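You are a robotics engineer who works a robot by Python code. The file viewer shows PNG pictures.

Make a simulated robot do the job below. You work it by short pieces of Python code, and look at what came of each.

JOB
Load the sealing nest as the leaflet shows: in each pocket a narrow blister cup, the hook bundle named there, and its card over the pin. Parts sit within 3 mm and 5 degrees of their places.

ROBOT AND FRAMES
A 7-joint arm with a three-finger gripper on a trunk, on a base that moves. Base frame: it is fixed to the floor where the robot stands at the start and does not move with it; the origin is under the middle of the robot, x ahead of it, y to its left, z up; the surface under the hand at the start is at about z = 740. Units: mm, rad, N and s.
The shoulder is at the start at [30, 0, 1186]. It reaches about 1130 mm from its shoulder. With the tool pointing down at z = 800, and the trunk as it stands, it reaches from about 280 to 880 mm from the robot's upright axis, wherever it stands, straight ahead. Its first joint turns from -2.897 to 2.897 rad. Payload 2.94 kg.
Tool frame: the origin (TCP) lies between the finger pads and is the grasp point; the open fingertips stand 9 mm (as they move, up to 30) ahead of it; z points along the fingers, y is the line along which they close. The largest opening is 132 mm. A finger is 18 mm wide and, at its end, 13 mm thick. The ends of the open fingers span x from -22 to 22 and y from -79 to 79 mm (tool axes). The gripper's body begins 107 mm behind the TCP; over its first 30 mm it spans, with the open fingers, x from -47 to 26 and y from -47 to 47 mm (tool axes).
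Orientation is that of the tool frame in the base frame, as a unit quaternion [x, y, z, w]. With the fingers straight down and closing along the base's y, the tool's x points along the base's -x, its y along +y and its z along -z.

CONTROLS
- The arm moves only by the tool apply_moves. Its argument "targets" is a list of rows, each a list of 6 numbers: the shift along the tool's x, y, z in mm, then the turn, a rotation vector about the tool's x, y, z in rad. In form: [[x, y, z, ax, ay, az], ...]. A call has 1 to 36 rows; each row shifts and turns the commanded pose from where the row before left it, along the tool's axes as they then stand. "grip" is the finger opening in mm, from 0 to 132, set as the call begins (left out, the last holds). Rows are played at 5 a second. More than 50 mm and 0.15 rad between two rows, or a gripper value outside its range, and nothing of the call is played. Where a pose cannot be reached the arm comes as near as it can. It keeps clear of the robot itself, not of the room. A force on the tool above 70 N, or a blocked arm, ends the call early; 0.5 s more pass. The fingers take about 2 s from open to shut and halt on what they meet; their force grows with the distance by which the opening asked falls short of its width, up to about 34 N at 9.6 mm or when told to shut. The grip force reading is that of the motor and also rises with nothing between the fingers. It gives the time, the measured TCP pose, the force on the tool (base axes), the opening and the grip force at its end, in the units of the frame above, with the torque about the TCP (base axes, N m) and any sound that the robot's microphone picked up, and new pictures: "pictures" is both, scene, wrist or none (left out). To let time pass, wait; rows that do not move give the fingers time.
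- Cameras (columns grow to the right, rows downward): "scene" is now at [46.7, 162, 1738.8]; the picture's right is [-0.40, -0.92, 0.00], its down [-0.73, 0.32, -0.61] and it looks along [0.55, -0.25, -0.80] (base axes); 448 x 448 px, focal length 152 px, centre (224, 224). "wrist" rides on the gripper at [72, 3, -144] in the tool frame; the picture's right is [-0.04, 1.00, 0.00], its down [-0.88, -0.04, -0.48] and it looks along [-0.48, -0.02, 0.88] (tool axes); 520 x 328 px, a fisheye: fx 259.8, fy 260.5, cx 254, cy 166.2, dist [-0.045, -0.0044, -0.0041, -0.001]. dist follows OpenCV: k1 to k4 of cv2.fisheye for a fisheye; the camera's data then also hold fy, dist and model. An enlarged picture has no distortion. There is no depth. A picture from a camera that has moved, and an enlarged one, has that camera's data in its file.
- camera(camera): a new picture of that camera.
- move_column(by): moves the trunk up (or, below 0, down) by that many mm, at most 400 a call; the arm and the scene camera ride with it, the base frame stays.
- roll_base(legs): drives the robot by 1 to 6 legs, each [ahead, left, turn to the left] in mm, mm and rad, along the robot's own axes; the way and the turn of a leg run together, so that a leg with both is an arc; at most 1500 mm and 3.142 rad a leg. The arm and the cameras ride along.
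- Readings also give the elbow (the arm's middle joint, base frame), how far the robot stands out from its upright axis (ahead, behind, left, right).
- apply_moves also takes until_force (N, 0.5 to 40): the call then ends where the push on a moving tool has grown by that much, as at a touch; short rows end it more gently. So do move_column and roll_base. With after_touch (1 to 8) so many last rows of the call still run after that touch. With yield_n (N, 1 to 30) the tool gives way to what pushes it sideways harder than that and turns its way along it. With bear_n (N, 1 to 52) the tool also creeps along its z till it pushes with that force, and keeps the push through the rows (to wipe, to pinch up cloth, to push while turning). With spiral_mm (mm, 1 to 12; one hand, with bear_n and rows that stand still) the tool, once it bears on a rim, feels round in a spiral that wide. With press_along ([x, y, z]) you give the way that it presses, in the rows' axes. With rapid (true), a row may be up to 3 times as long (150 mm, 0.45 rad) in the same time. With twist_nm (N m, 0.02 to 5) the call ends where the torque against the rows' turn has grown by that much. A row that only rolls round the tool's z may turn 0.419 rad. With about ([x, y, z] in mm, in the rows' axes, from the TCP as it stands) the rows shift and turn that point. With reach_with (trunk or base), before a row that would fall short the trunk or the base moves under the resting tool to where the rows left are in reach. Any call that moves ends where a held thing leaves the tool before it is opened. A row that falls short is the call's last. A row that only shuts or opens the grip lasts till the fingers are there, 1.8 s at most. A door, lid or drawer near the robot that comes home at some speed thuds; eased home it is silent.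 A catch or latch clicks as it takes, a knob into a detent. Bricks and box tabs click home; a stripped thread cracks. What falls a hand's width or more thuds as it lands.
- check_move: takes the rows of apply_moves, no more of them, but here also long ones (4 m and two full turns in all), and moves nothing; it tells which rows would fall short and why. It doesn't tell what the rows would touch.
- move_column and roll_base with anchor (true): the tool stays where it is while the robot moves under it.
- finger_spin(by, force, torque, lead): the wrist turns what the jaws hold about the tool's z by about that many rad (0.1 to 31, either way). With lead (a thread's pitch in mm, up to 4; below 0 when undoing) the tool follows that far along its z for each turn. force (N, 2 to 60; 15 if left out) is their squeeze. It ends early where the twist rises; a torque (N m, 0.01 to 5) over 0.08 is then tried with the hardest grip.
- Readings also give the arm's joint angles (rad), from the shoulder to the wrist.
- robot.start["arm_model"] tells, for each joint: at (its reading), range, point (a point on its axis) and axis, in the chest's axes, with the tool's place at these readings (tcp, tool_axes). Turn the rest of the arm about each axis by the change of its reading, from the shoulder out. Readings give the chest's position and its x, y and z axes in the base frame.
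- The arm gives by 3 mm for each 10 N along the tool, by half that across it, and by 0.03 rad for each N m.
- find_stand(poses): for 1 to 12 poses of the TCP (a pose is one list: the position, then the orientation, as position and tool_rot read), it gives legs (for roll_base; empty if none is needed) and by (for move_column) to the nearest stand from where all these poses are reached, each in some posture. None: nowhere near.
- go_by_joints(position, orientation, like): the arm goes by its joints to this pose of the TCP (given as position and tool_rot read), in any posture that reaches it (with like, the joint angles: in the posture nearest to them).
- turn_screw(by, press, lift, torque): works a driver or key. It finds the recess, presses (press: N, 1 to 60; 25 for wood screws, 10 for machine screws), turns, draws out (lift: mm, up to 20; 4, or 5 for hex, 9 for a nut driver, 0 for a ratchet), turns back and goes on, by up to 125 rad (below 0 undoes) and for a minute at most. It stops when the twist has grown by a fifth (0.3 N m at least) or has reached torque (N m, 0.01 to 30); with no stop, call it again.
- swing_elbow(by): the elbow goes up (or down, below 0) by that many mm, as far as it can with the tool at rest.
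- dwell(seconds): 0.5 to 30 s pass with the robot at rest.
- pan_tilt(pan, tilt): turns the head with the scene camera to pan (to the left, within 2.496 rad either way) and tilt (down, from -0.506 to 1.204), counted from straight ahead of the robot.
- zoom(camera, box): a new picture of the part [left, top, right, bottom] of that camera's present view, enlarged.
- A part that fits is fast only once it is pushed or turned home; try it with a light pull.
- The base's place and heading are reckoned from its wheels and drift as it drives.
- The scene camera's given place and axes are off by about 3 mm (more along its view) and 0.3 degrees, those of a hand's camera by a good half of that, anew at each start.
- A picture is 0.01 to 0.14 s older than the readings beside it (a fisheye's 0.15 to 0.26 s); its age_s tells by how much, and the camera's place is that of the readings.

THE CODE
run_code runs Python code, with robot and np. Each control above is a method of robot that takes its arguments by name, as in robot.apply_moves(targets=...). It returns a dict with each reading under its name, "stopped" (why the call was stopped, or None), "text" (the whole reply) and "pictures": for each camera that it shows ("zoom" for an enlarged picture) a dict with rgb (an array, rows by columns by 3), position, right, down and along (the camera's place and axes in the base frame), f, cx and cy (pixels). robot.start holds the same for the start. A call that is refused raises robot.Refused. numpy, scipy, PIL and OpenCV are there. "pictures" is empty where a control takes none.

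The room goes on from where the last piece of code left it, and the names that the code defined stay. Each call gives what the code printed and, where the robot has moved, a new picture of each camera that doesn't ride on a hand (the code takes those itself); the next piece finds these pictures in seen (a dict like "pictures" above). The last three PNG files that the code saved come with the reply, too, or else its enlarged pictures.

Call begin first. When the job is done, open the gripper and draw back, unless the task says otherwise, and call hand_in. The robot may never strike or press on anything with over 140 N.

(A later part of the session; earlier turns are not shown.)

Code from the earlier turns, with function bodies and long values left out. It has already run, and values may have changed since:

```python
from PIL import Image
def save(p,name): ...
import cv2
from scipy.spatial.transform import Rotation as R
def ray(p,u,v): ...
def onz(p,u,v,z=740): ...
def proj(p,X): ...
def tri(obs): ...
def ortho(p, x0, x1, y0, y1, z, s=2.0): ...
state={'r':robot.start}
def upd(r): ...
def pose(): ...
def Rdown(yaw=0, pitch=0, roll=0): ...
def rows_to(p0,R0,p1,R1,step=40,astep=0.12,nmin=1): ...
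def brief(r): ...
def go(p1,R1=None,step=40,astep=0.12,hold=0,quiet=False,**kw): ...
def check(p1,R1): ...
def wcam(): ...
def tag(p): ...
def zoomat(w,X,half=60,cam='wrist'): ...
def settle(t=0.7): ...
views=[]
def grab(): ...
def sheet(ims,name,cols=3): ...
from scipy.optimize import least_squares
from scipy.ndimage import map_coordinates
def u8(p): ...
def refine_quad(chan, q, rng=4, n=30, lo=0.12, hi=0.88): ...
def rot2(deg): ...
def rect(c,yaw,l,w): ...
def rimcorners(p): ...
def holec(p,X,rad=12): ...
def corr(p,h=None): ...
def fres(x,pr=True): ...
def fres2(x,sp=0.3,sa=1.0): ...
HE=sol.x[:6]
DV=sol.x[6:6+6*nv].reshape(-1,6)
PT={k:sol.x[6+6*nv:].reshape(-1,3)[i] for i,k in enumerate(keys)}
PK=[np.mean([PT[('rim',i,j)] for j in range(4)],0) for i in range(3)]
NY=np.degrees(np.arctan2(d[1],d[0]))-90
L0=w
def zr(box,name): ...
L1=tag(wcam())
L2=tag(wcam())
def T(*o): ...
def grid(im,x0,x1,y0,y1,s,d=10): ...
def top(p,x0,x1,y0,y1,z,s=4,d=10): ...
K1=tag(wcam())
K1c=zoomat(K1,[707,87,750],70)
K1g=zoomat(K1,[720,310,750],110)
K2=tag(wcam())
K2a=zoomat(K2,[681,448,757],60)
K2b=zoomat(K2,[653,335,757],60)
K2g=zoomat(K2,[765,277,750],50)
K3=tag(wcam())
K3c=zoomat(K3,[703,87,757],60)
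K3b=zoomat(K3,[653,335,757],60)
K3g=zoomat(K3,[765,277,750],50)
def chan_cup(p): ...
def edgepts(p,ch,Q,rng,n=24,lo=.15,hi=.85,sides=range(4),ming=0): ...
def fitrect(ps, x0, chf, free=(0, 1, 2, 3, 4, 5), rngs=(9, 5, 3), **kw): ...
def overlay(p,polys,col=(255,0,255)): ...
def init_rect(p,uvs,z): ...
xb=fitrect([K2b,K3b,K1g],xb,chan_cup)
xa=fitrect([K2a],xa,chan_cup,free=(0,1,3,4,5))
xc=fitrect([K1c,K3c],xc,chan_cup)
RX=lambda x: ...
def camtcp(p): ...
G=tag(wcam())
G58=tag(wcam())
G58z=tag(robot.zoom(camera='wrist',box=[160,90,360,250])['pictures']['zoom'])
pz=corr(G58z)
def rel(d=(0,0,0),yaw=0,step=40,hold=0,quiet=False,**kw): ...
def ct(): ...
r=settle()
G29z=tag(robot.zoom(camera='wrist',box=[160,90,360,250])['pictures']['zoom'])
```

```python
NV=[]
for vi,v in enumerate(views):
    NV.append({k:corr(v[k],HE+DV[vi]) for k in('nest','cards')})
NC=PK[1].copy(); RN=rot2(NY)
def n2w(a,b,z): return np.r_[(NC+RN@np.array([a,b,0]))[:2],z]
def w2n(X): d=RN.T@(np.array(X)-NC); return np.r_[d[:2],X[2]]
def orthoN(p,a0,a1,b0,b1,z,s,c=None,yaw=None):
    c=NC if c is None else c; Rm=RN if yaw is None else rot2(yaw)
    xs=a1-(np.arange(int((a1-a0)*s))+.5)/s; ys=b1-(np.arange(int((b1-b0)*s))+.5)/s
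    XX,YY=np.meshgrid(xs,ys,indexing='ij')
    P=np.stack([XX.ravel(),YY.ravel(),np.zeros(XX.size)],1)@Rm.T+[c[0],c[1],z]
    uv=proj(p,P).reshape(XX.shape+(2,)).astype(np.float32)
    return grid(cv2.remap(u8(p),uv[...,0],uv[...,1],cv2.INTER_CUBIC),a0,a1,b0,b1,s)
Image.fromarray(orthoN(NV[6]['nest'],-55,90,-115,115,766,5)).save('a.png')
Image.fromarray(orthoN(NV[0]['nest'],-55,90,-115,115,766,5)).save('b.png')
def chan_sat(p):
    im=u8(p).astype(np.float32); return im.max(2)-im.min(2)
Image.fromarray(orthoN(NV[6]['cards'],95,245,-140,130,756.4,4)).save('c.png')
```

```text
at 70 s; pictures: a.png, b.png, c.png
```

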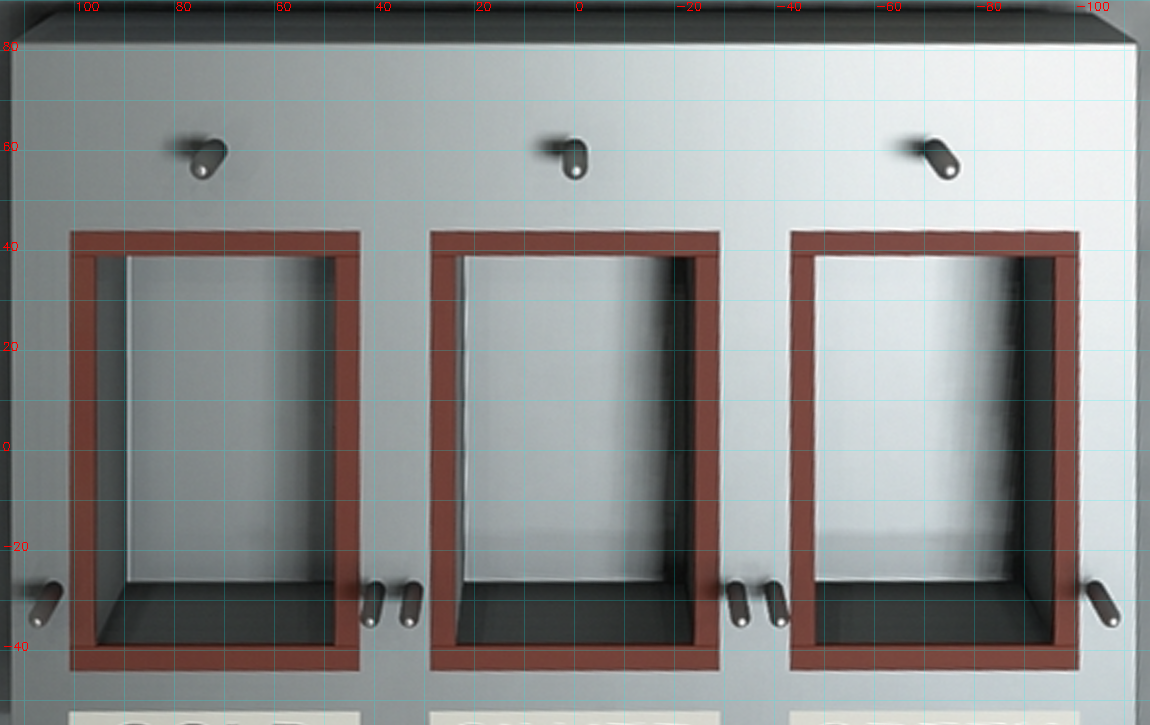

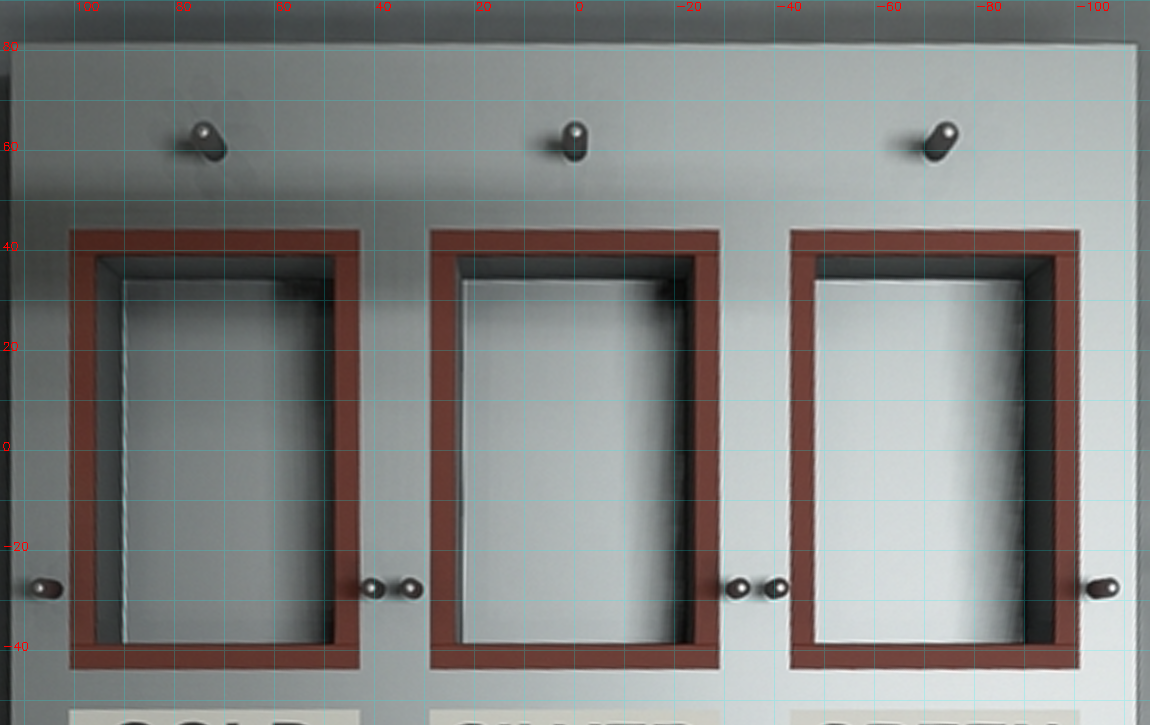

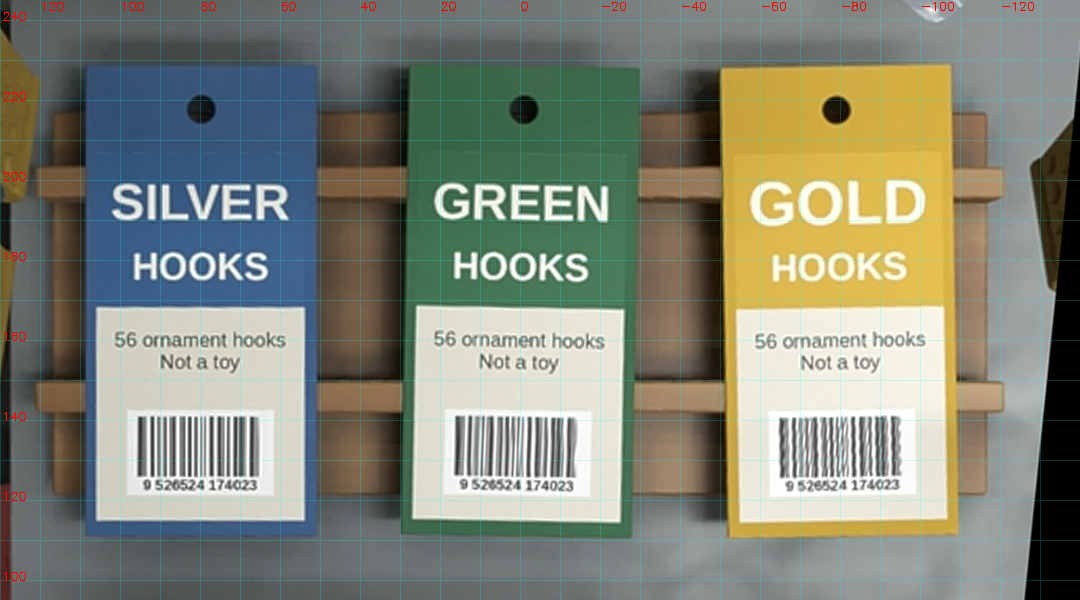

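```python
cmd={'p':None,'R':None}
cmd['p'],cmd['R']=pose()
def blend(k):
    p,Rr=pose(); cmd['p']=cmd['p']+k*(p-cmd['p']); cmd['R']=cmd['R']*R.from_rotvec(k*(cmd['R'].inv()*Rr).as_rotvec())
def mv(p1,R1=None,step=40,astep=0.12,hold=0,quiet=False,k=0.3,**kw):
    p0,R0=cmd['p'],cmd['R']
    if R1 is None: R1=R0
    rows=rows_to(p0,R0,p1,R1,step,astep)+[[0]*6]*hold
    while rows:
        r=upd(robot.apply_moves(targets=rows[:36],**kw)); rows=rows[36:]
        if r['stopped']: break
    if r['stopped']: blend(1.0)
    else:
        cmd['p']=np.array(p1,float); cmd['R']=R1; blend(k)
    if not quiet: brief(r)
    return r
def dm(d=(0,0,0),yaw=0,k=0,**kw):
    return mv(cmd['p']+np.array(d,float),R.from_euler('z',yaw,degrees=True)*cmd['R'],k=k,**kw)
def grip(g,n=5): return dm(grip=g,hold=n)
def brief(r):
    Rr=R.from_quat(r['tool_rot'])
    print('pos',r['position'],'ypr',np.round((Rr*R.from_quat([0,1,0,0]).inv()).as_euler('ZYX',degrees=True)*[1,-1,1],2),'F',r.get('mean force',r['contact_force']),'w',r['width'],'gf',r['grip_force'],'t',r['clock'], 'STOP '+r['stopped'] if r['stopped'] else '')
    for l in r['text'].split('\n'):
        if l.split(':')[0] not in ('clock','position','tool_rot','contact_force','moment','width','grip_force','joint angles','elbow','trunk travel left (down, up)','robot x, y, heading','stands out','chest position','chest axes','head pan, tilt','mean force',"joints allow a turn about the tool's z of") and l!=r['stopped']: print('   >',l)
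# camera in the tool frame (calibrated)
Mc=np.mean([p['Rt'].inv().as_matrix()@np.stack([p['right'],p['down'],p['along']],1) for p in [v['w'] for v in views]+[L0,L1,L2,K1,K2,K3,G,G58]],0)
U,_,Vt=np.linalg.svd(Mc); Mc=U@Vt
def toolcam(p):
    q=dict(p); q['position']=np.array([73,2.7,-143.]); q['right'],q['down'],q['along']=Mc.T; return q
def camtool(pc):
    # tool pose from a corrected camera pose
    t=corr(toolcam(pc)); Mt=np.stack([t['right'],t['down'],t['along']],1); Mw=np.stack([pc['right'],pc['down'],pc['along']],1)
    Rw=R.from_matrix(Mw@Mt.T); return pc['position']-Rw.apply(t['position']),Rw
def ypr(Rr): return (Rr*R.from_quat([0,1,0,0]).inv()).as_euler('ZYX',degrees=True)*[1,-1,1]
def handzoom(box=[160,30,360,210]):
    return tag(robot.zoom(camera='wrist',box=box)['pictures']['zoom'])
dm([0,0,50],grip=72)
mv([xb[0],xb[1],830],Rdown(xb[3])); mv([xb[0],xb[1],803],Rdown(xb[3]),step=15); settle()
p=handzoom(); x=fitrect([p],xb,chan_cup,free=(0,1,3)); tp,tR=camtool(corr(p)); print(tp,ypr(tR),'offset',tR.inv().apply(x[:3]-tp))
Image.fromarray(overlay(p,[RX(x)])).save('a.png')
```

```text
pos [671.0, 206.4, 844.5] ypr [14.02  0.03  0.23] F [0.0, 0.2, 0.3] w 72.3 gf 0.1 t 71.2 
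pos [652.7, 330.7, 831.0] ypr [62.01 -0.26  0.02] F [0.1, 0.2, -0.3] w 72.3 gf 0.1 t 73.1 
pos [651.0, 328.8, 803.6] ypr [61.85 -0.41 -0.02] F [0.0, -0.4, -0.4] w 72.3 gf 0.2 t 74.2 
fit [653.83 330.24 759.81  62.12  87.5   57.64] n 69 med px 0.88
[650.48 328.72 802.94] [61.91 -0.29  0.01] offset [-3.14 -2.25 43.11]
at 75 s; pictures: scene, a.png
```

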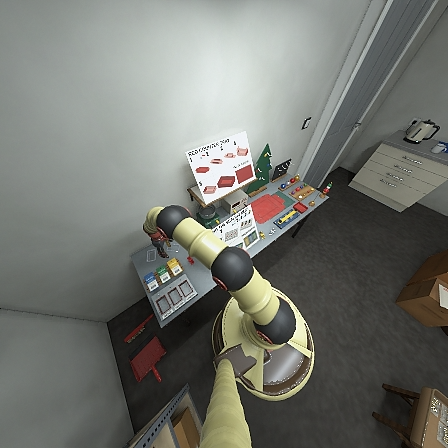

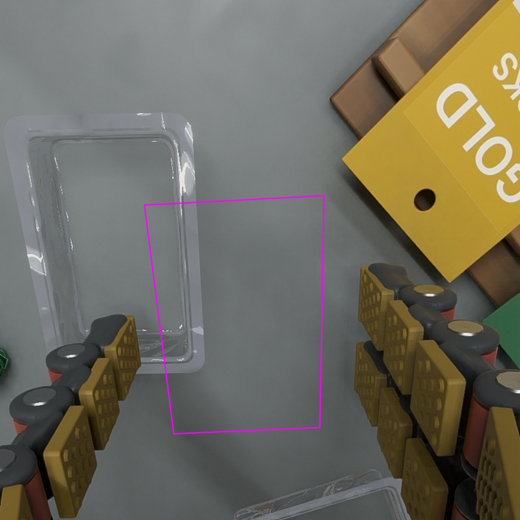

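```python
print(proj(corr(p),PT['gold']), onz(corr(p),425,200,756.4), PT['gold'])
print(init_rect(p,[(4,116),(193,112),(204,371),(48,381)],759.7))
w=tag(wcam()); Image.fromarray(overlay(w,[RX(xb),RX(xa),RX(xc)])).save('a.png')
print(state['r']['text'])
r=robot.zoom(camera='scene',box=[125,205,215,295]); save(r['pictures']['zoom'],'b.png')
```

```text
[[424.68 201.55]] [579.96 324.08 756.4 ] [580.24 324.47 756.46]
[678.09 287.45 759.7   58.94  88.22  57.82]
clock: 74.9
position: [651.3, 328.8, 803.3]
tool_rot: [-0.514, 0.858, -0.002, -0.003]
contact_force: [0.2, -1.4, 0.2]
mean force: [-0.32, 0.18, 0.02]
moment: [-0.02, 0.02, 0.0]
width: 72.3
grip_force: 0.0
joint angles: [-0.487, 0.84, 0.457, 1.122, -0.002, 0.721, -0.592]
elbow: [377.1, 183.4, 1358.6]
trunk travel left (down, up): [-253.0, 287.0]
robot x, y, heading: [1.0, 2.5, 0.004]
stands out: [718.0, 299.0, 391.0, 270.0]
chest position: [7.0, 4.1, 1188.0]
chest axes: [[1.0, 0.0, -0.0058], [0.0, 1.0, -0.0037], [0.0058, 0.0037, 1.0]]
head pan, tilt: [-0.415, 0.915]
at 75 s; pictures: a.png, b.png
```

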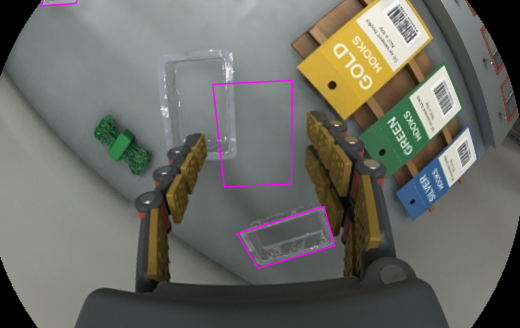

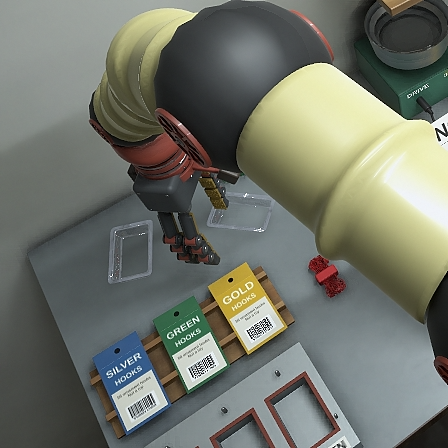

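```python
print('earlier place in the touch picture',onz(corr(G58),408,153,759.7))
xb=fitrect([p],[678.09,287.45,759.7,58.94,87.7,57.8],chan_cup,free=(0,1,3))
dm([0,0,25]); mv([xb[0],xb[1],828],Rdown(xb[3])); mv([xb[0],xb[1],803],Rdown(xb[3]),step=15); settle()
def cupcheck(x0,name='a.png',free=(0,1,3)):
    p=handzoom(); x=fitrect([p],x0,chan_cup,free=free); tp,tR=camtool(corr(p)); print('tool',tp,ypr(tR),'cup-tool',x[:3]-tp,'dyaw',x[3]-ypr(tR)[0])
    Image.fromarray(overlay(p,[RX(x)])).save(name); return x,tp,tR,p
x,tp,tR,p=cupcheck(xb)
```

```text
earlier place in the touch picture [646.41 315.87 759.7 ]
fit [677.86 287.11 759.7   60.4   87.7   57.8 ] n 94 med px 0.36
pos [650.1, 328.5, 829.0] ypr [61.85 -0.31 -0.08] F [0.0, -0.2, -0.5] w 72.3 gf 0.0 t 76.1 
pos [677.2, 287.3, 827.1] ypr [60.26  0.17  0.3 ] F [-0.1, -0.6, -0.2] w 72.3 gf 0.0 t 76.9 
pos [678.2, 286.3, 802.7] ypr [60.    0.06  0.1 ] F [0.6, 0.6, 0.0] w 72.3 gf 0.0 t 77.8 
fit [677.75 287.52 759.7   60.23  87.7   57.8 ] n 96 med px 0.56
tool [675.32 286.66 802.44] [60.07  0.04  0.13] cup-tool [  2.43   0.86 -42.74] dyaw 0.16125178871676837
at 78 s; pictures: scene, a.png
```

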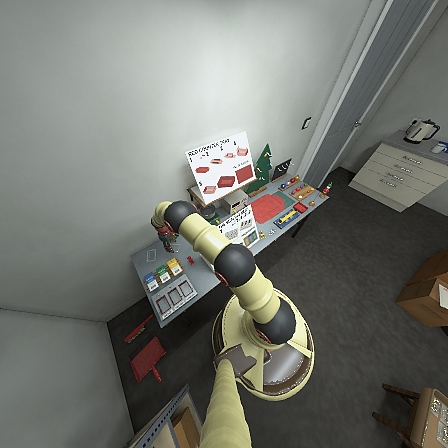

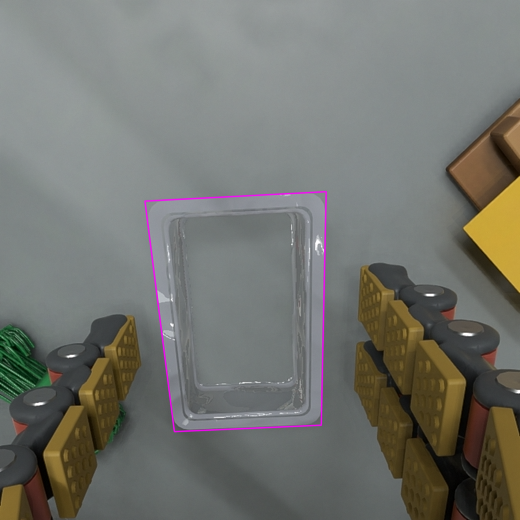

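```python
dm([2.0,0.8,0],yaw=0.15)
dm([0,0,-18.3],step=5,until_force=3); settle()
x,tp,tR,p=cupcheck(x,'a.png')
grip(55.5,6); settle()
x,tp,tR,p=cupcheck(x,'b.png')
```

```text
pos [678.7, 286.3, 802.5] ypr [60.    0.06  0.1 ] F [-0.3, 0.2, 0.1] w 72.3 gf 0.0 t 79.0 
pos [680.9, 287.1, 784.8] ypr [60.    0.06  0.1 ] F [0.1, 0.4, 0.1] w 72.3 gf 0.0 t 81.0 
fit [679.49 287.12 759.7   60.25  87.7   57.8 ] n 96 med px 0.35
tool [679.52 287.81 785.02] [60.08  0.02  0.11] cup-tool [ -0.04  -0.69 -25.32] dyaw 0.1718935799152348
pos [680.7, 286.6, 785.0] ypr [60.67 -0.04  0.16] F [-0.11, -0.07, 0.85] w 56.7 gf 2.3 t 83.8 
fit [676.43 287.2  759.7   60.47  87.7   57.8 ] n 78 med px 0.27
tool [677.83 287.64 785.27] [60.66 -0.02  0.22] cup-tool [ -1.39  -0.44 -25.57] dyaw -0.18816712565833882
at 85 s; pictures: scene, a.png, b.png
```

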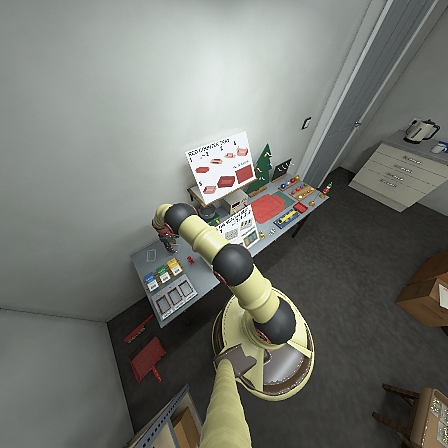

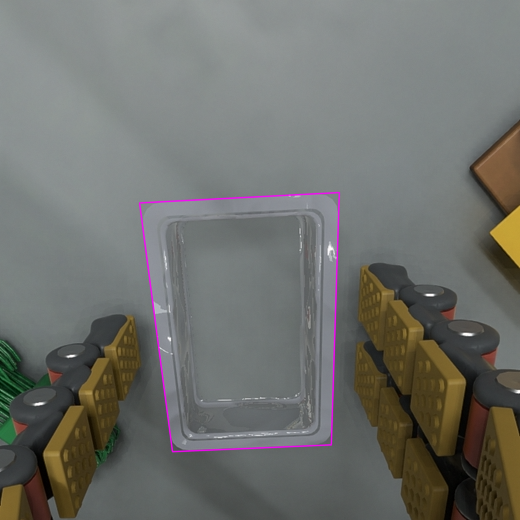

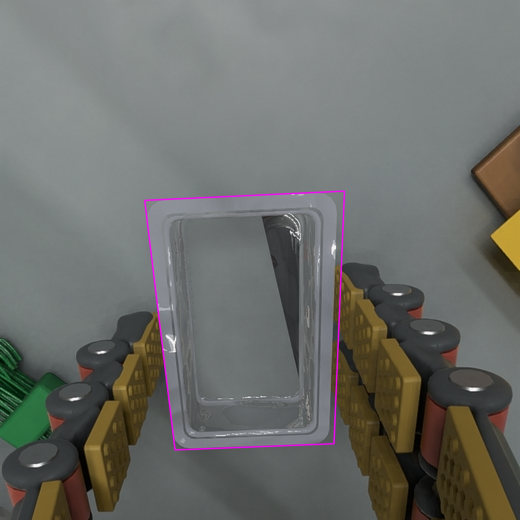

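```python
dm([0,0,20],step=7); dm([0,0,50],step=20); r=settle(); brief(r)
def rect6(x,L,W):
    Rr=R.from_euler('ZYX',x[3:6],degrees=True)
    return x[:3]+Rr.apply(np.array([[L/2,W/2,0],[L/2,-W/2,0],[-L/2,-W/2,0],[-L/2,W/2,0]]))
FL=R.from_quat([0,1,0,0])
def handframe(p):
    # corrected camera in the "hand frame": x forward, y left, z up, origin TCP
    t=corr(toolcam(p)); q=dict(t)
    for k in('position','right','down','along'): q[k]=FL.apply(t[k])
    return q
def fit6(q,x0,L,W,chf,free=range(6),rngs=(9,5,3),**kw):
    x=np.array(x0,float); ch=chf(q); free=list(free)
    for rng in rngs:
        e=edgepts(q,ch,rect6(x,L,W),rng,**kw)
        def f(y):
            xx=x.copy(); xx[free]=y; qq=proj(q,rect6(xx,L,W)); r=[]
            for i,uv in e:
                t=qq[(i+1)%4]-qq[i]; d=uv-qq[i]; r.append((t[0]*d[1]-t[1]*d[0])/np.linalg.norm(t))
            return np.array(r)
        s=least_squares(f,x[free],loss='cauchy',f_scale=0.5); x[free]=s.x
    print('fit6',x,'n',len(s.fun),'med px',np.round(np.median(np.abs(s.fun)),2)); return x
def ov(q,polys,col=(255,0,255),im=None):
    im=u8(q).copy() if im is None else im
    for Q in polys: cv2.polylines(im,[np.round(proj(q,Q)*16).astype(np.int32)],True,col,1,cv2.LINE_AA,4)
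    return im
p=handzoom(); q=handframe(p)
xh=fit6(q,[0,0,-25.5,0,0,0],87.8,57.9,chan_cup,lo=.1,hi=.9)
Image.fromarray(ov(q,[rect6(xh,87.8,57.9)])).save('a.png')
```

```text
pos [680.4, 288.2, 802.0] ypr [60.67 -0.2   0.12] F [-0.7, 0.5, -0.3] w 56.7 gf 2.5 t 85.6 
pos [679.0, 287.1, 854.8] ypr [60.67 -0.04  0.16] F [0.3, -0.4, 0.1] w 56.7 gf 2.7 t 86.6 
pos [679.0, 287.6, 854.5] ypr [60.67 -0.2   0.12] F [-0.07, -0.19, 0.04] w 56.7 gf 2.2 t 87.3 
fit6 [  0.37  -0.11 -30.88   0.01  -3.62   0.26] n 94 med px 0.14
at 87 s; pictures: scene, a.png
```

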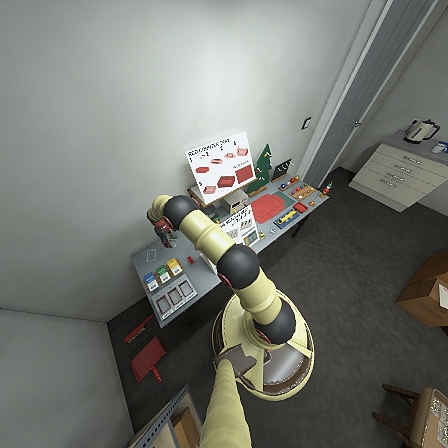

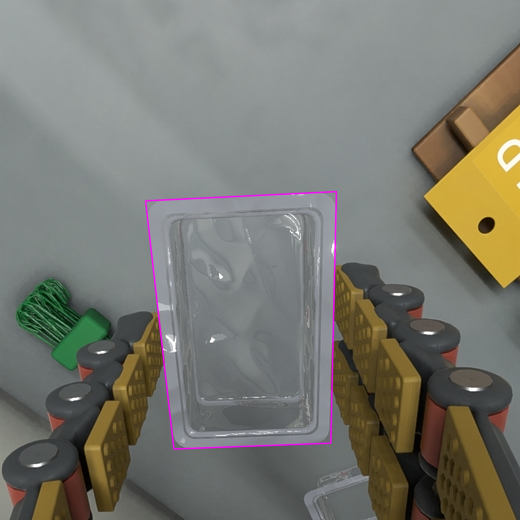

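```python
p2=handzoom([200,85,320,205]); q2=handframe(p2)
sheet([u8(p2),ov(q2,[rect6(np.array([0,0,-25.5,0,0,0]),87.8,57.9)])],'a.png',2)
r=robot.zoom(camera='scene',box=[150,220,190,260]); save(r['pictures']['zoom'],'b.png')
```

```text
at 87 s; pictures: a.png, b.png
```

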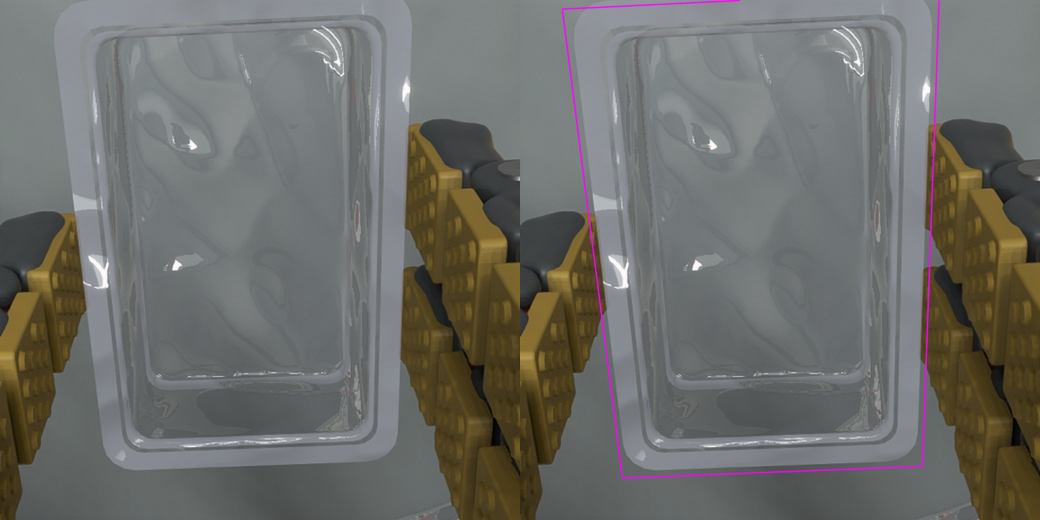

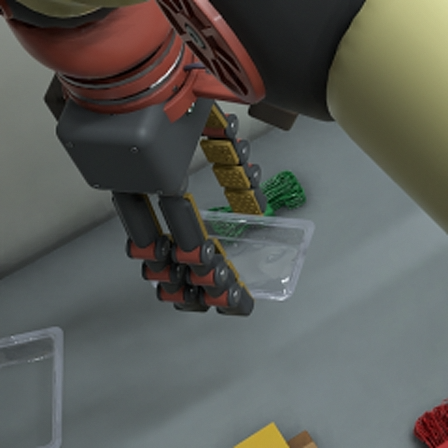

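```python
def tips(w,z=-28.6):
    h=w/2
    return [np.array([[9,-h,z],[-9,-h,z],[-9,-h,z+18],[9,-h,z+18]]),np.array([[22,h,z],[4,h,z],[4,h,z+18],[22,h,z+18]]),np.array([[-4,h,z],[-22,h,z],[-22,h,z+18],[-4,h,z+18]])]
def chan_cup2(p):
    im=cv2.GaussianBlur(u8(p).astype(np.float32),(0,0),0.8); return np.clip(im[...,2]-im[...,1],-6,20)*3
p3=handzoom([190,70,330,200]); q3=handframe(p3)
x3=fit6(q3,xh,87.8,57.9,chan_cup2,lo=.1,hi=.9)
a=ov(q3,[rect6(x3,87.8,57.9)]); a=ov(q3,tips(57.5),(0,255,255),a)
b=ov(handframe(G58z),tips(57.7),(0,255,255))
sheet([a,b],'a.png',2); r=settle(); brief(r)
```

```text
fit6 [  0.59  -0.3  -31.56  -0.19  -4.43   0.09] n 86 med px 0.24
pos [679.0, 287.6, 854.5] ypr [60.67 -0.2   0.12] F [-0.01, -0.01, -0.28] w 56.7 gf 2.2 t 88.0
at 88 s; pictures: scene, a.png
```

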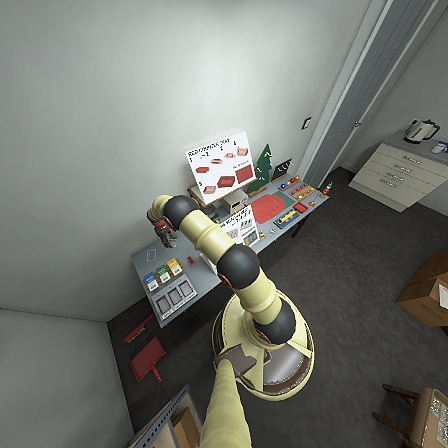

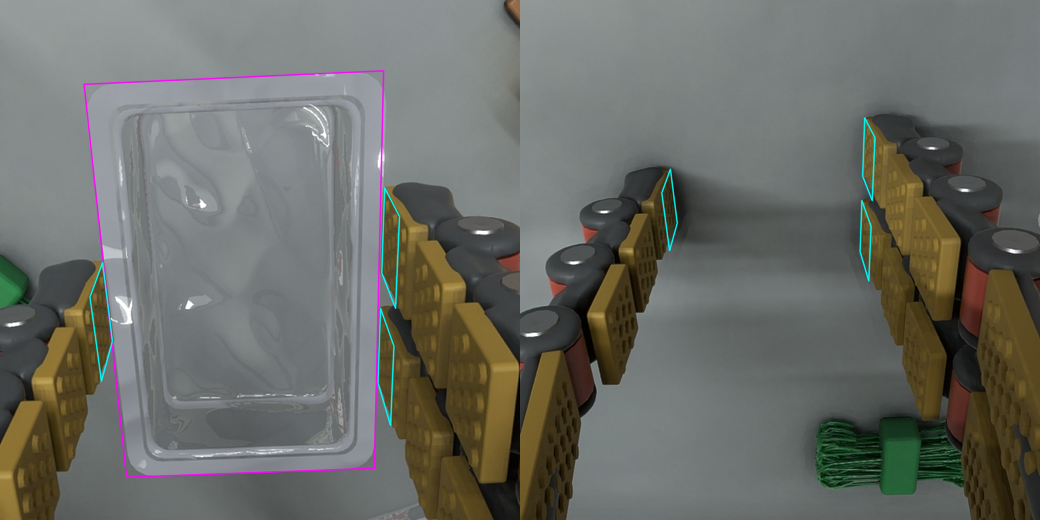

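```python
ch=chan_cup2(q3); e=edgepts(q3,ch,rect6(x3,87.8,57.9),4,lo=.1,hi=.9)
def onplane(q,uv,z): return onz(q,uv[0],uv[1],z)
for i in range(4):
    P=np.array([onplane(q3,uv,-25.5) for j,uv in e if j==i]); print(i,np.round(P[::2,:2],1).tolist())
a=orthoN(q3,-55,55,-45,45,-25.5,6,c=[0,0],yaw=0); Image.fromarray(a).save('a.png')
```

```text
0 [[42.6, 22.4], [42.6, 18.4], [42.6, 14.5], [42.6, 10.5], [42.6, 6.5], [42.5, 2.6], [42.4, -1.4], [42.5, -5.4], [42.5, -9.3], [42.6, -13.3], [42.5, -17.3], [42.4, -21.2]]
1 [[33.3, -28.0], [27.1, -28.0], [20.9, -28.0], [14.7, -27.9], [8.5, -27.9], [2.4, -27.6], [-3.7, -27.6], [-9.7, -27.5], [-15.7, -27.9], [-21.7, -27.8], [-27.6, -27.9], [-33.5, -27.8]]
2 [[-44.9, -22.0], [-44.8, -18.2], [-44.9, -14.4], [-44.8, -10.6], [-44.8, -6.7], [-44.8, -2.9], [-44.8, 0.9], [-44.8, 4.7], [-44.8, 8.5], [-44.8, 12.3], [-44.8, 16.1], [-44.7, 20.0]]
3 [[-36.2, 28.0], [-30.3, 28.1], [-21.4, 27.6], [-15.5, 27.7], [-9.4, 27.6], [-3.4, 28.0], [2.7, 27.7], [8.8, 27.6], [14.9, 27.6], [21.1, 27.9], [27.3, 27.9], [33.6, 27.9]]
at 88 s; pictures: a.png
```

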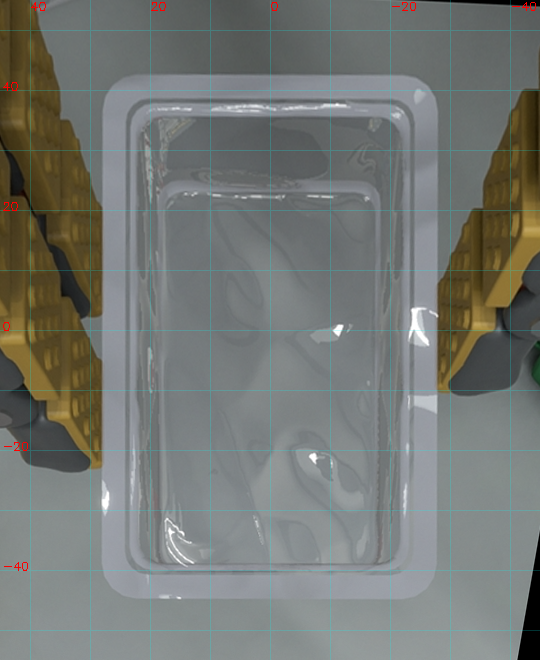

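```python
PB={'gold':72.,'silver':0.,'green':-72.}
RIM={k:rect(n2w(0,b*71.9/72,766.5),NY,87.6,57.65) for k,b in PB.items()}
def chan_red(p):
    im=u8(p).astype(np.float32); return np.clip(im[...,0]-(im[...,1]+im[...,2])/2,0,None)
def nestfix(p,which=('gold','silver','green'),name=None,extra=[]):
    h=HE.copy(); ch=chan_red(p); im=u8(p).astype(np.float32); gb=np.abs(im[...,1]-im[...,2])
    for rng in (9,4,2.5):
        pc=corr(p,h); E=[]
        for k in which:
            for i,uv in edgepts(pc,ch,RIM[k],rng,n=20,lo=.08,hi=.92,ming=4):
                u,v=int(uv[0]),int(uv[1])
                if gb[max(0,v-4):v+5,max(0,u-4):u+5].max()<22: E.append((k,i,uv))
        def f(hh):
            pc=corr(p,hh); qs={k:proj(pc,RIM[k]) for k in which}; r=[]
            for k,i,uv in E:
                q=qs[k]; t=q[(i+1)%4]-q[i]; d=uv-q[i]; r.append((t[0]*d[1]-t[1]*d[0])/np.linalg.norm(t))
            return np.r_[r,(hh-HE)/np.array([1,1,1,2,2,2.])*0.7]
        s=least_squares(f,h,loss='soft_l1',f_scale=0.4); h=s.x
    pc=corr(p,h); tp,tR=camtool(pc)
    print('nestfix n',len(E),'med',np.round(np.median(np.abs(s.fun[:-6])),2),'dh',h-HE,'tool in nest',w2n(tp),'ypr',ypr(tR)-[NY,0,0])
    if name:
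        Image.fromarray(ov(pc,list(RIM.values())+extra)).save(name)
    return pc,tp,tR
mv([600,290,880],Rdown(35))
mv(n2w(1.1,-72,880),Rdown(NY)); mv(n2w(1.1,-72,835),Rdown(NY),step=15); settle()
p=handzoom([130,20,420,220]); pc,tp,tR=nestfix(p,('gold','silver'),'a.png')
```

```text
pos [597.9, 289.3, 879.2] ypr [34.66  0.11 -0.03] F [0.0, 0.7, 0.3] w 56.7 gf 2.5 t 89.2 
pos [369.6, 278.6, 879.1] ypr [14.25  0.01  0.11] F [0.0, 0.0, 0.2] w 56.7 gf 2.0 t 90.9 
pos [367.7, 279.4, 834.8] ypr [13.78 -0.23  0.03] F [0.1, -0.2, 0.0] w 56.7 gf 2.5 t 92.0 
nestfix n 126 med 0.06 dh [ 1.1   0.64  0.01 -1.   -0.31  0.53] tool in nest [  0.24 -71.54 834.26] ypr [-0.08 -0.26  0.03]
at 93 s; pictures: scene, a.png
```

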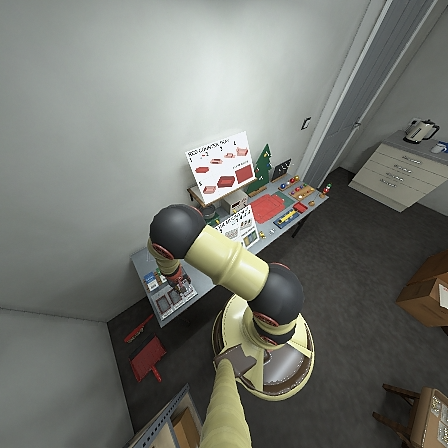

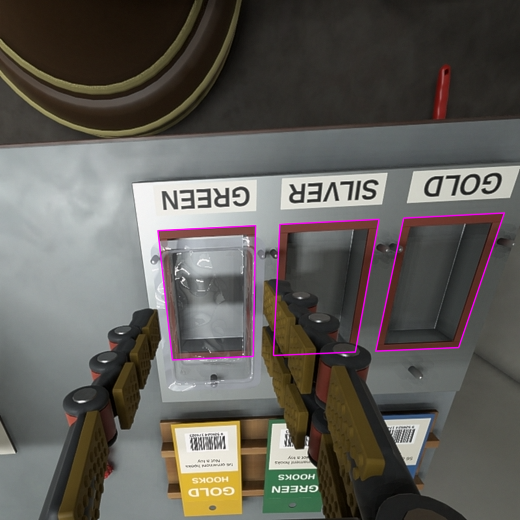

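```python
def dn(a=0,b=0,z=0,**kw): return dm(RN@np.array([a,b,0.])+[0,0,z],**kw)
dn(0.9,-0.35,-17,step=6)
dn(0,0,-13,step=3,until_force=2); r=settle(); brief(r)
p=handzoom([130,20,420,220]); pc,tp,tR=nestfix(p,('gold','silver'),'a.png')
save(handzoom([180,50,340,200]),'b.png')
```

```text
pos [369.8, 279.1, 817.8] ypr [13.78 -0.23  0.03] F [-0.1, -0.1, 0.8] w 56.7 gf 2.2 t 93.6 
pos [369.2, 279.0, 805.3] ypr [13.78 -0.23  0.03] F [-0.2, -0.5, 0.1] w 56.7 gf 2.6 t 94.9 
pos [369.2, 278.9, 805.4] ypr [13.78 -0.23  0.03] F [0.3, -0.24, 0.28] w 56.7 gf 2.6 t 95.6 
nestfix n 111 med 0.08 dh [ 0.89 -0.44 -0.02  0.87  0.09 -0.84] tool in nest [  0.95 -72.12 804.82] ypr [-0.1  -0.23  0.12]
at 96 s; pictures: scene, a.png, b.png
```

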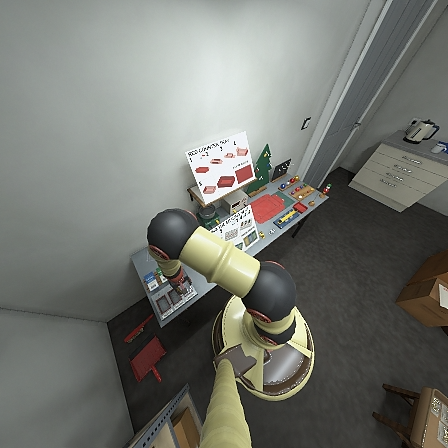

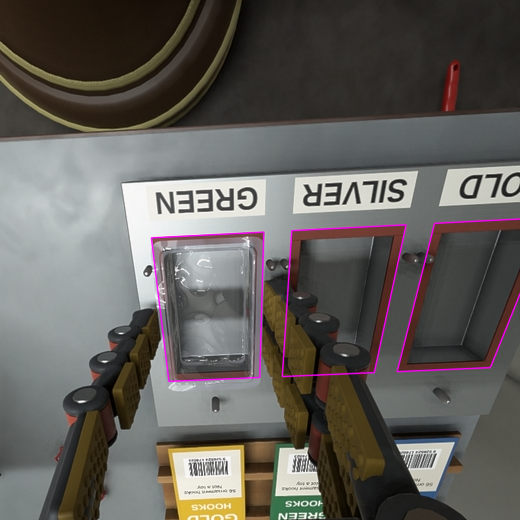

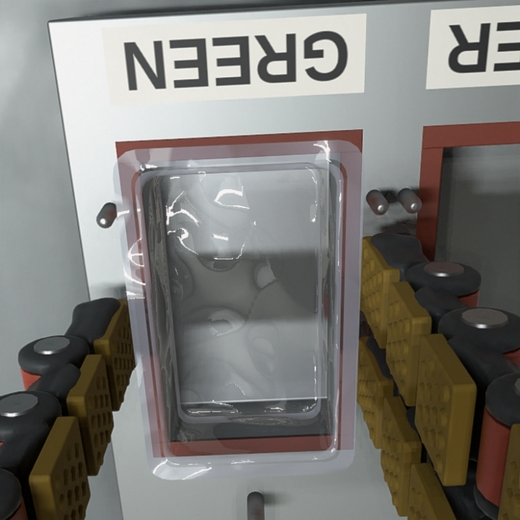

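```python
dn(0.15,0.2,-8.2,step=1.5,until_force=2); r=settle(); brief(r)
grip(66,5); dn(0,0,30,step=8); settle()
p=handzoom([130,20,420,220]); pc,tp,tR=nestfix(p,('gold','silver'))
p=handzoom([180,40,340,190]); save(p,'b.png')
Image.fromarray(orthoN(corr(p),-55,75,-115,-25,767,6)).save('a.png')
```

```text
pos [368.3, 279.3, 797.5] ypr [13.78 -0.23  0.03] F [1.1, -0.4, 1.2] w 56.7 gf 2.4 t 97.6 STOP stopped in row 6: the force on the tool changed by as much as was asked; the commanded pose now lies on the row's line, as far along as the tool got
pos [368.3, 279.3, 797.6] ypr [13.78 -0.23  0.03] F [-0.34, -0.25, 1.07] w 56.7 gf 2.0 t 98.3 
pos [368.4, 279.7, 797.2] ypr [13.78 -0.34  0.04] F [0.05, 0.18, 0.11] w 65.8 gf 0.1 t 100.1 
pos [369.6, 280.7, 827.6] ypr [13.78 -0.23  0.03] F [-0.6, 0.1, -0.2] w 65.8 gf 0.1 t 101.3 
nestfix n 125 med 0.06 dh [ 0.07 -0.73  0.94  0.44 -1.11 -0.92] tool in nest [  1.58 -71.82 826.34] ypr [-0.11 -0.23 -0.  ]
at 102 s; pictures: scene, b.png, a.png
```

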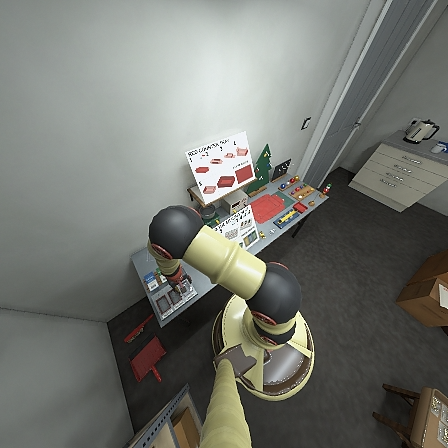

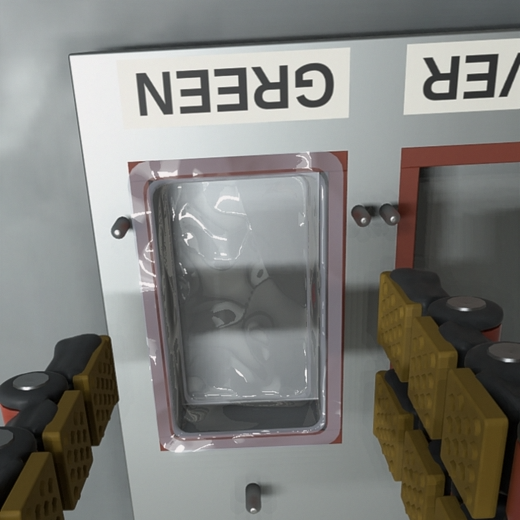

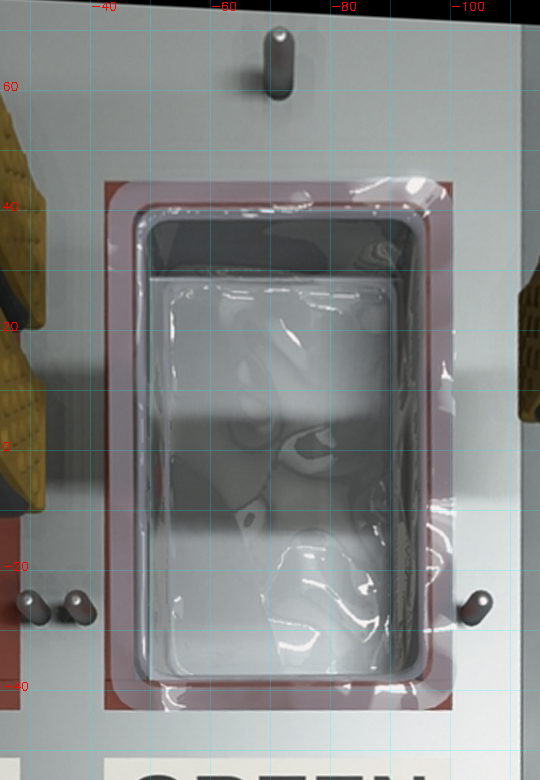

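```python
dm([0,0,45],grip=72)
mv([xa[0],xa[1],870],Rdown(xa[3])); mv([xa[0],xa[1],805],Rdown(xa[3]),step=15); settle()
x,tp,tR,p=cupcheck(xa)
```

```text
pos [368.5, 280.4, 873.6] ypr [13.78 -0.11  0.01] F [0.2, -0.6, -0.3] w 71.8 gf 0.1 t 103.0 
pos [680.9, 441.7, 871.8] ypr [-9.4  -0.09 -0.35] F [-0.4, 0.5, -0.8] w 71.8 gf 0.1 t 105.3 
pos [681.7, 442.2, 805.5] ypr [-9.29  0.33  0.14] F [0.2, 0.4, 0.3] w 71.8 gf 0.0 t 106.9 
fit [678.66 443.07 759.81  -9.08  87.7   57.83] n 96 med px 0.39
tool [680.19 442.33 805.74] [-9.22  0.34  0.05] cup-tool [ -1.52   0.74 -45.92] dyaw 0.14167421877537123
at 108 s; pictures: scene, a.png
```

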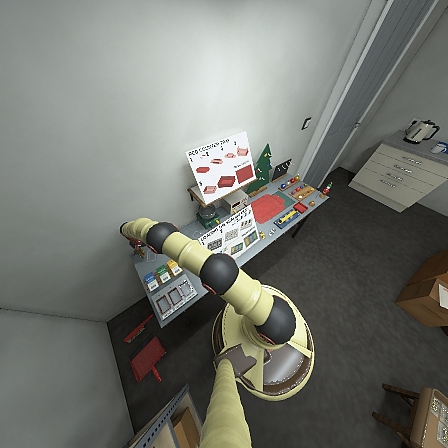

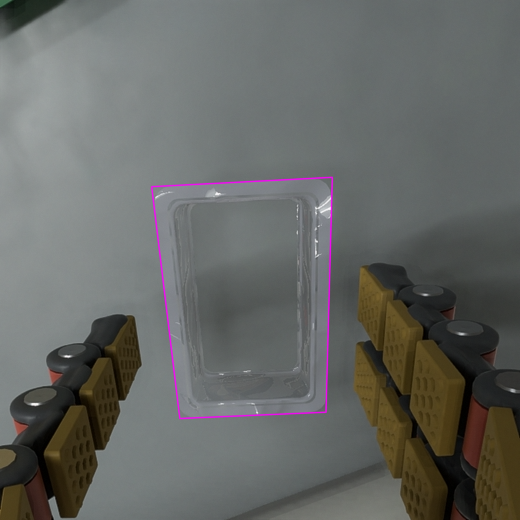

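```python
def takecup(x,tp,tR):
    d=x[:3]-tp; dm([d[0]*.8,d[1]*.8,0],yaw=(x[3]-ypr(tR)[0])*.8,quiet=True)
    dm([0,0,785-(tp[2]+cmd['p'][2])/2],step=5,until_force=3); settle()
    x,tp,tR,p=cupcheck(x,'a.png')
    assert np.linalg.norm((x[:3]-tp)[:2])<3
    grip(55.5,6); dm([0,0,20],step=7); dm([0,0,50],step=20); r=settle(); brief(r)
    return cupinhand()
def cupinhand():
    q=handframe(handzoom([190,70,330,200]))
    xh=fit6(q,[0,0,-25.5,0,0,0],87.4,55.8,chan_cup2,free=(0,1,3),lo=.1,hi=.9)
    Image.fromarray(ov(q,[rect6(xh,87.4,55.8)])).save('b.png'); return xh
xh=takecup(x,tp,tR)
```

```text
pos [680.1, 440.9, 784.5] ypr [-9.29  0.33  0.14] F [0.5, 0.0, -0.2] w 71.8 gf 0.1 t 109.9 
fit [678.53 442.18 759.81  -9.29  87.7   57.83] n 79 med px 0.46
tool [680.43 441.7  784.57] [-9.25  0.29  0.01] cup-tool [ -1.91   0.48 -24.76] dyaw -0.042385988957663656
pos [680.1, 444.8, 784.7] ypr [-8.72  0.35 -0.09] F [0.22, 0.3, 0.57] w 55.7 gf 2.1 t 112.5 
pos [680.2, 441.8, 805.1] ypr [-8.72  0.35 -0.09] F [-0.7, 0.8, -0.1] w 55.7 gf 3.1 t 113.5 
pos [679.2, 441.3, 855.4] ypr [-8.72  0.35 -0.09] F [-0.7, 0.5, -1.0] w 55.7 gf 2.5 t 114.6 
pos [678.1, 442.7, 856.1] ypr [-8.72  0.24 -0.1 ] F [0.22, 0.09, 0.07] w 55.7 gf 2.8 t 115.3 
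fit6 [ -1.03   0.08 -25.5    0.04   0.     0.  ] n 96 med px 0.53
at 115 s; pictures: scene, a.png, b.png
```

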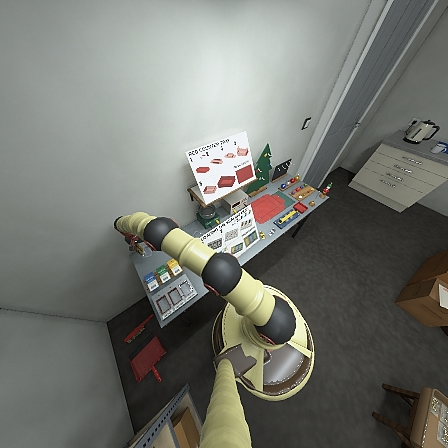

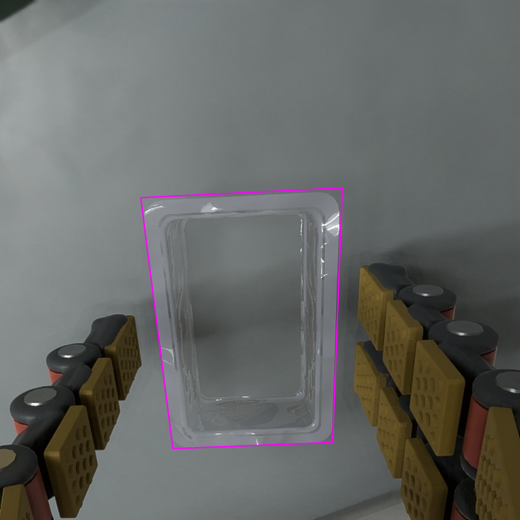

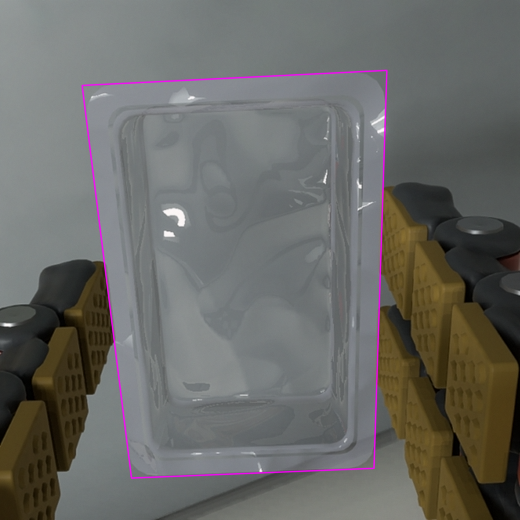

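```python
def align(target,yaw,which,box,name=None,n=2,tol=0.35):
    for i in range(n+1):
        settle(); p=handzoom(box); pc,tp,tR=nestfix(p,which,name)
        e=np.array(target)-w2n(tp)[:2]; ey=NY+yaw-ypr(tR)[0]
        if i==n or (np.abs(e).max()<tol and abs(ey)<.3): break
        dn(e[0],e[1],0,yaw=ey,quiet=True)
    return pc,tp,tR
mv(n2w(-xh[0],72,870),Rdown(NY)); mv(n2w(-xh[0],72,832),Rdown(NY),step=15)
pc,tp,tR=align([-xh[0],71.9-xh[1]],-xh[3],('silver','green'),[90,20,360,220],'a.png')
dn(0,0,804.5-tp[2],step=4,until_force=2)
pc,tp,tR=align([-xh[0],71.9-xh[1]],-xh[3],('silver','green'),[90,20,360,220],'a.png',n=0)
save(handzoom([180,50,340,200]),'b.png')
```

```text
pos [335.3, 419.3, 868.1] ypr [13.67  0.25  0.2 ] F [0.1, -0.1, -0.4] w 55.7 gf 2.8 t 117.6 
pos [333.1, 418.3, 831.7] ypr [14.01  0.01  0.11] F [0.1, 0.2, 0.4] w 55.7 gf 2.7 t 118.7 
nestfix n 123 med 0.14 dh [ 0.22  0.05 -0.46  2.2  -2.64 -1.14] tool in nest [ -0.17  71.99 832.39] ypr [ 0.26 -0.03  0.01]
nestfix n 119 med 0.12 dh [ 0.44  0.24 -1.68  0.67 -4.15 -0.78] tool in nest [  0.71  71.84 831.9 ] ypr [-0.2  -0.08 -0.06]
pos [334.0, 420.1, 804.2] ypr [13.55 -0.    0.  ] F [0.2, -0.3, -0.2] w 55.7 gf 3.4 t 122.6 
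nestfix n 112 med 0.12 dh [ 0.9  -0.71  0.15  0.52 -1.54  1.06] tool in nest [  1.02  71.86 804.88] ypr [-0.19 -0.04 -0.01]
at 123 s; pictures: scene, a.png, b.png
```

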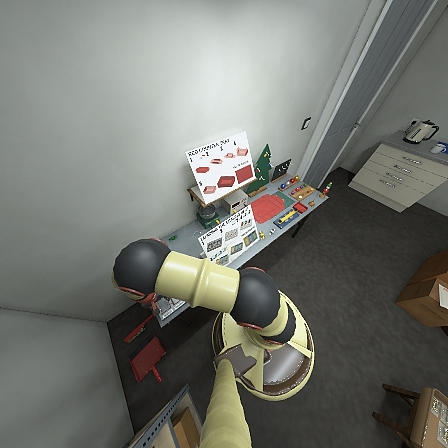

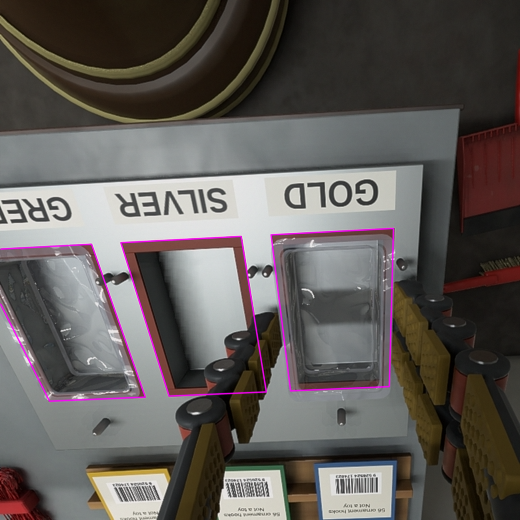

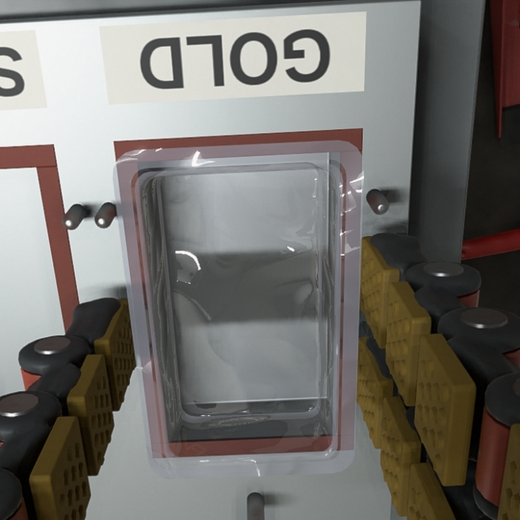

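```python
dn(0,0,-7.6,step=1.5,until_force=2); r=settle(); brief(r)
grip(66,5); dn(0,0,30,step=8); settle()
p=handzoom([180,40,340,190]); save(p,'b.png')
# surroundings of the third cup
print('bowl near edge', T((K1,104,152),(K3,49,187)))
for n,uv in dict(boxNL=(143,133),boxNLb=(143,137)).items(): print(n,onz(corr(K1),*uv,790))
a=top(K1,520,880,-160,320,740,2,20); b=top(K1,520,880,-160,320,860,2,20)
Image.fromarray(a).save('a.png')
```

```text
pos [335.6, 418.4, 797.6] ypr [13.55  0.01  0.11] F [-0.9, 0.4, 0.4] w 55.7 gf 2.6 t 125.3 STOP stopped in row 6: the force on the tool changed by as much as was asked; the commanded pose now lies on the row's line, as far along as the tool got
pos [335.5, 418.2, 797.7] ypr [13.55  0.01  0.11] F [0.1, 0.17, 0.41] w 55.7 gf 2.8 t 126.0 
pos [335.1, 418.7, 797.9] ypr [13.55 -0.11  0.01] F [0.15, 0.18, 0.16] w 66.1 gf 0.1 t 127.7 
pos [334.9, 419.6, 826.6] ypr [13.55 -0.11  0.01] F [0.0, -0.5, -0.9] w 66.1 gf 0.0 t 129.0 
bowl near edge (array([774.59, -17.33, 822.92]), array([2.16, 2.16]))
boxNL [735.57  40.01 790.  ]
boxNLb [742.39  40.93 790.  ]
at 130 s; pictures: scene, b.png, a.png
```

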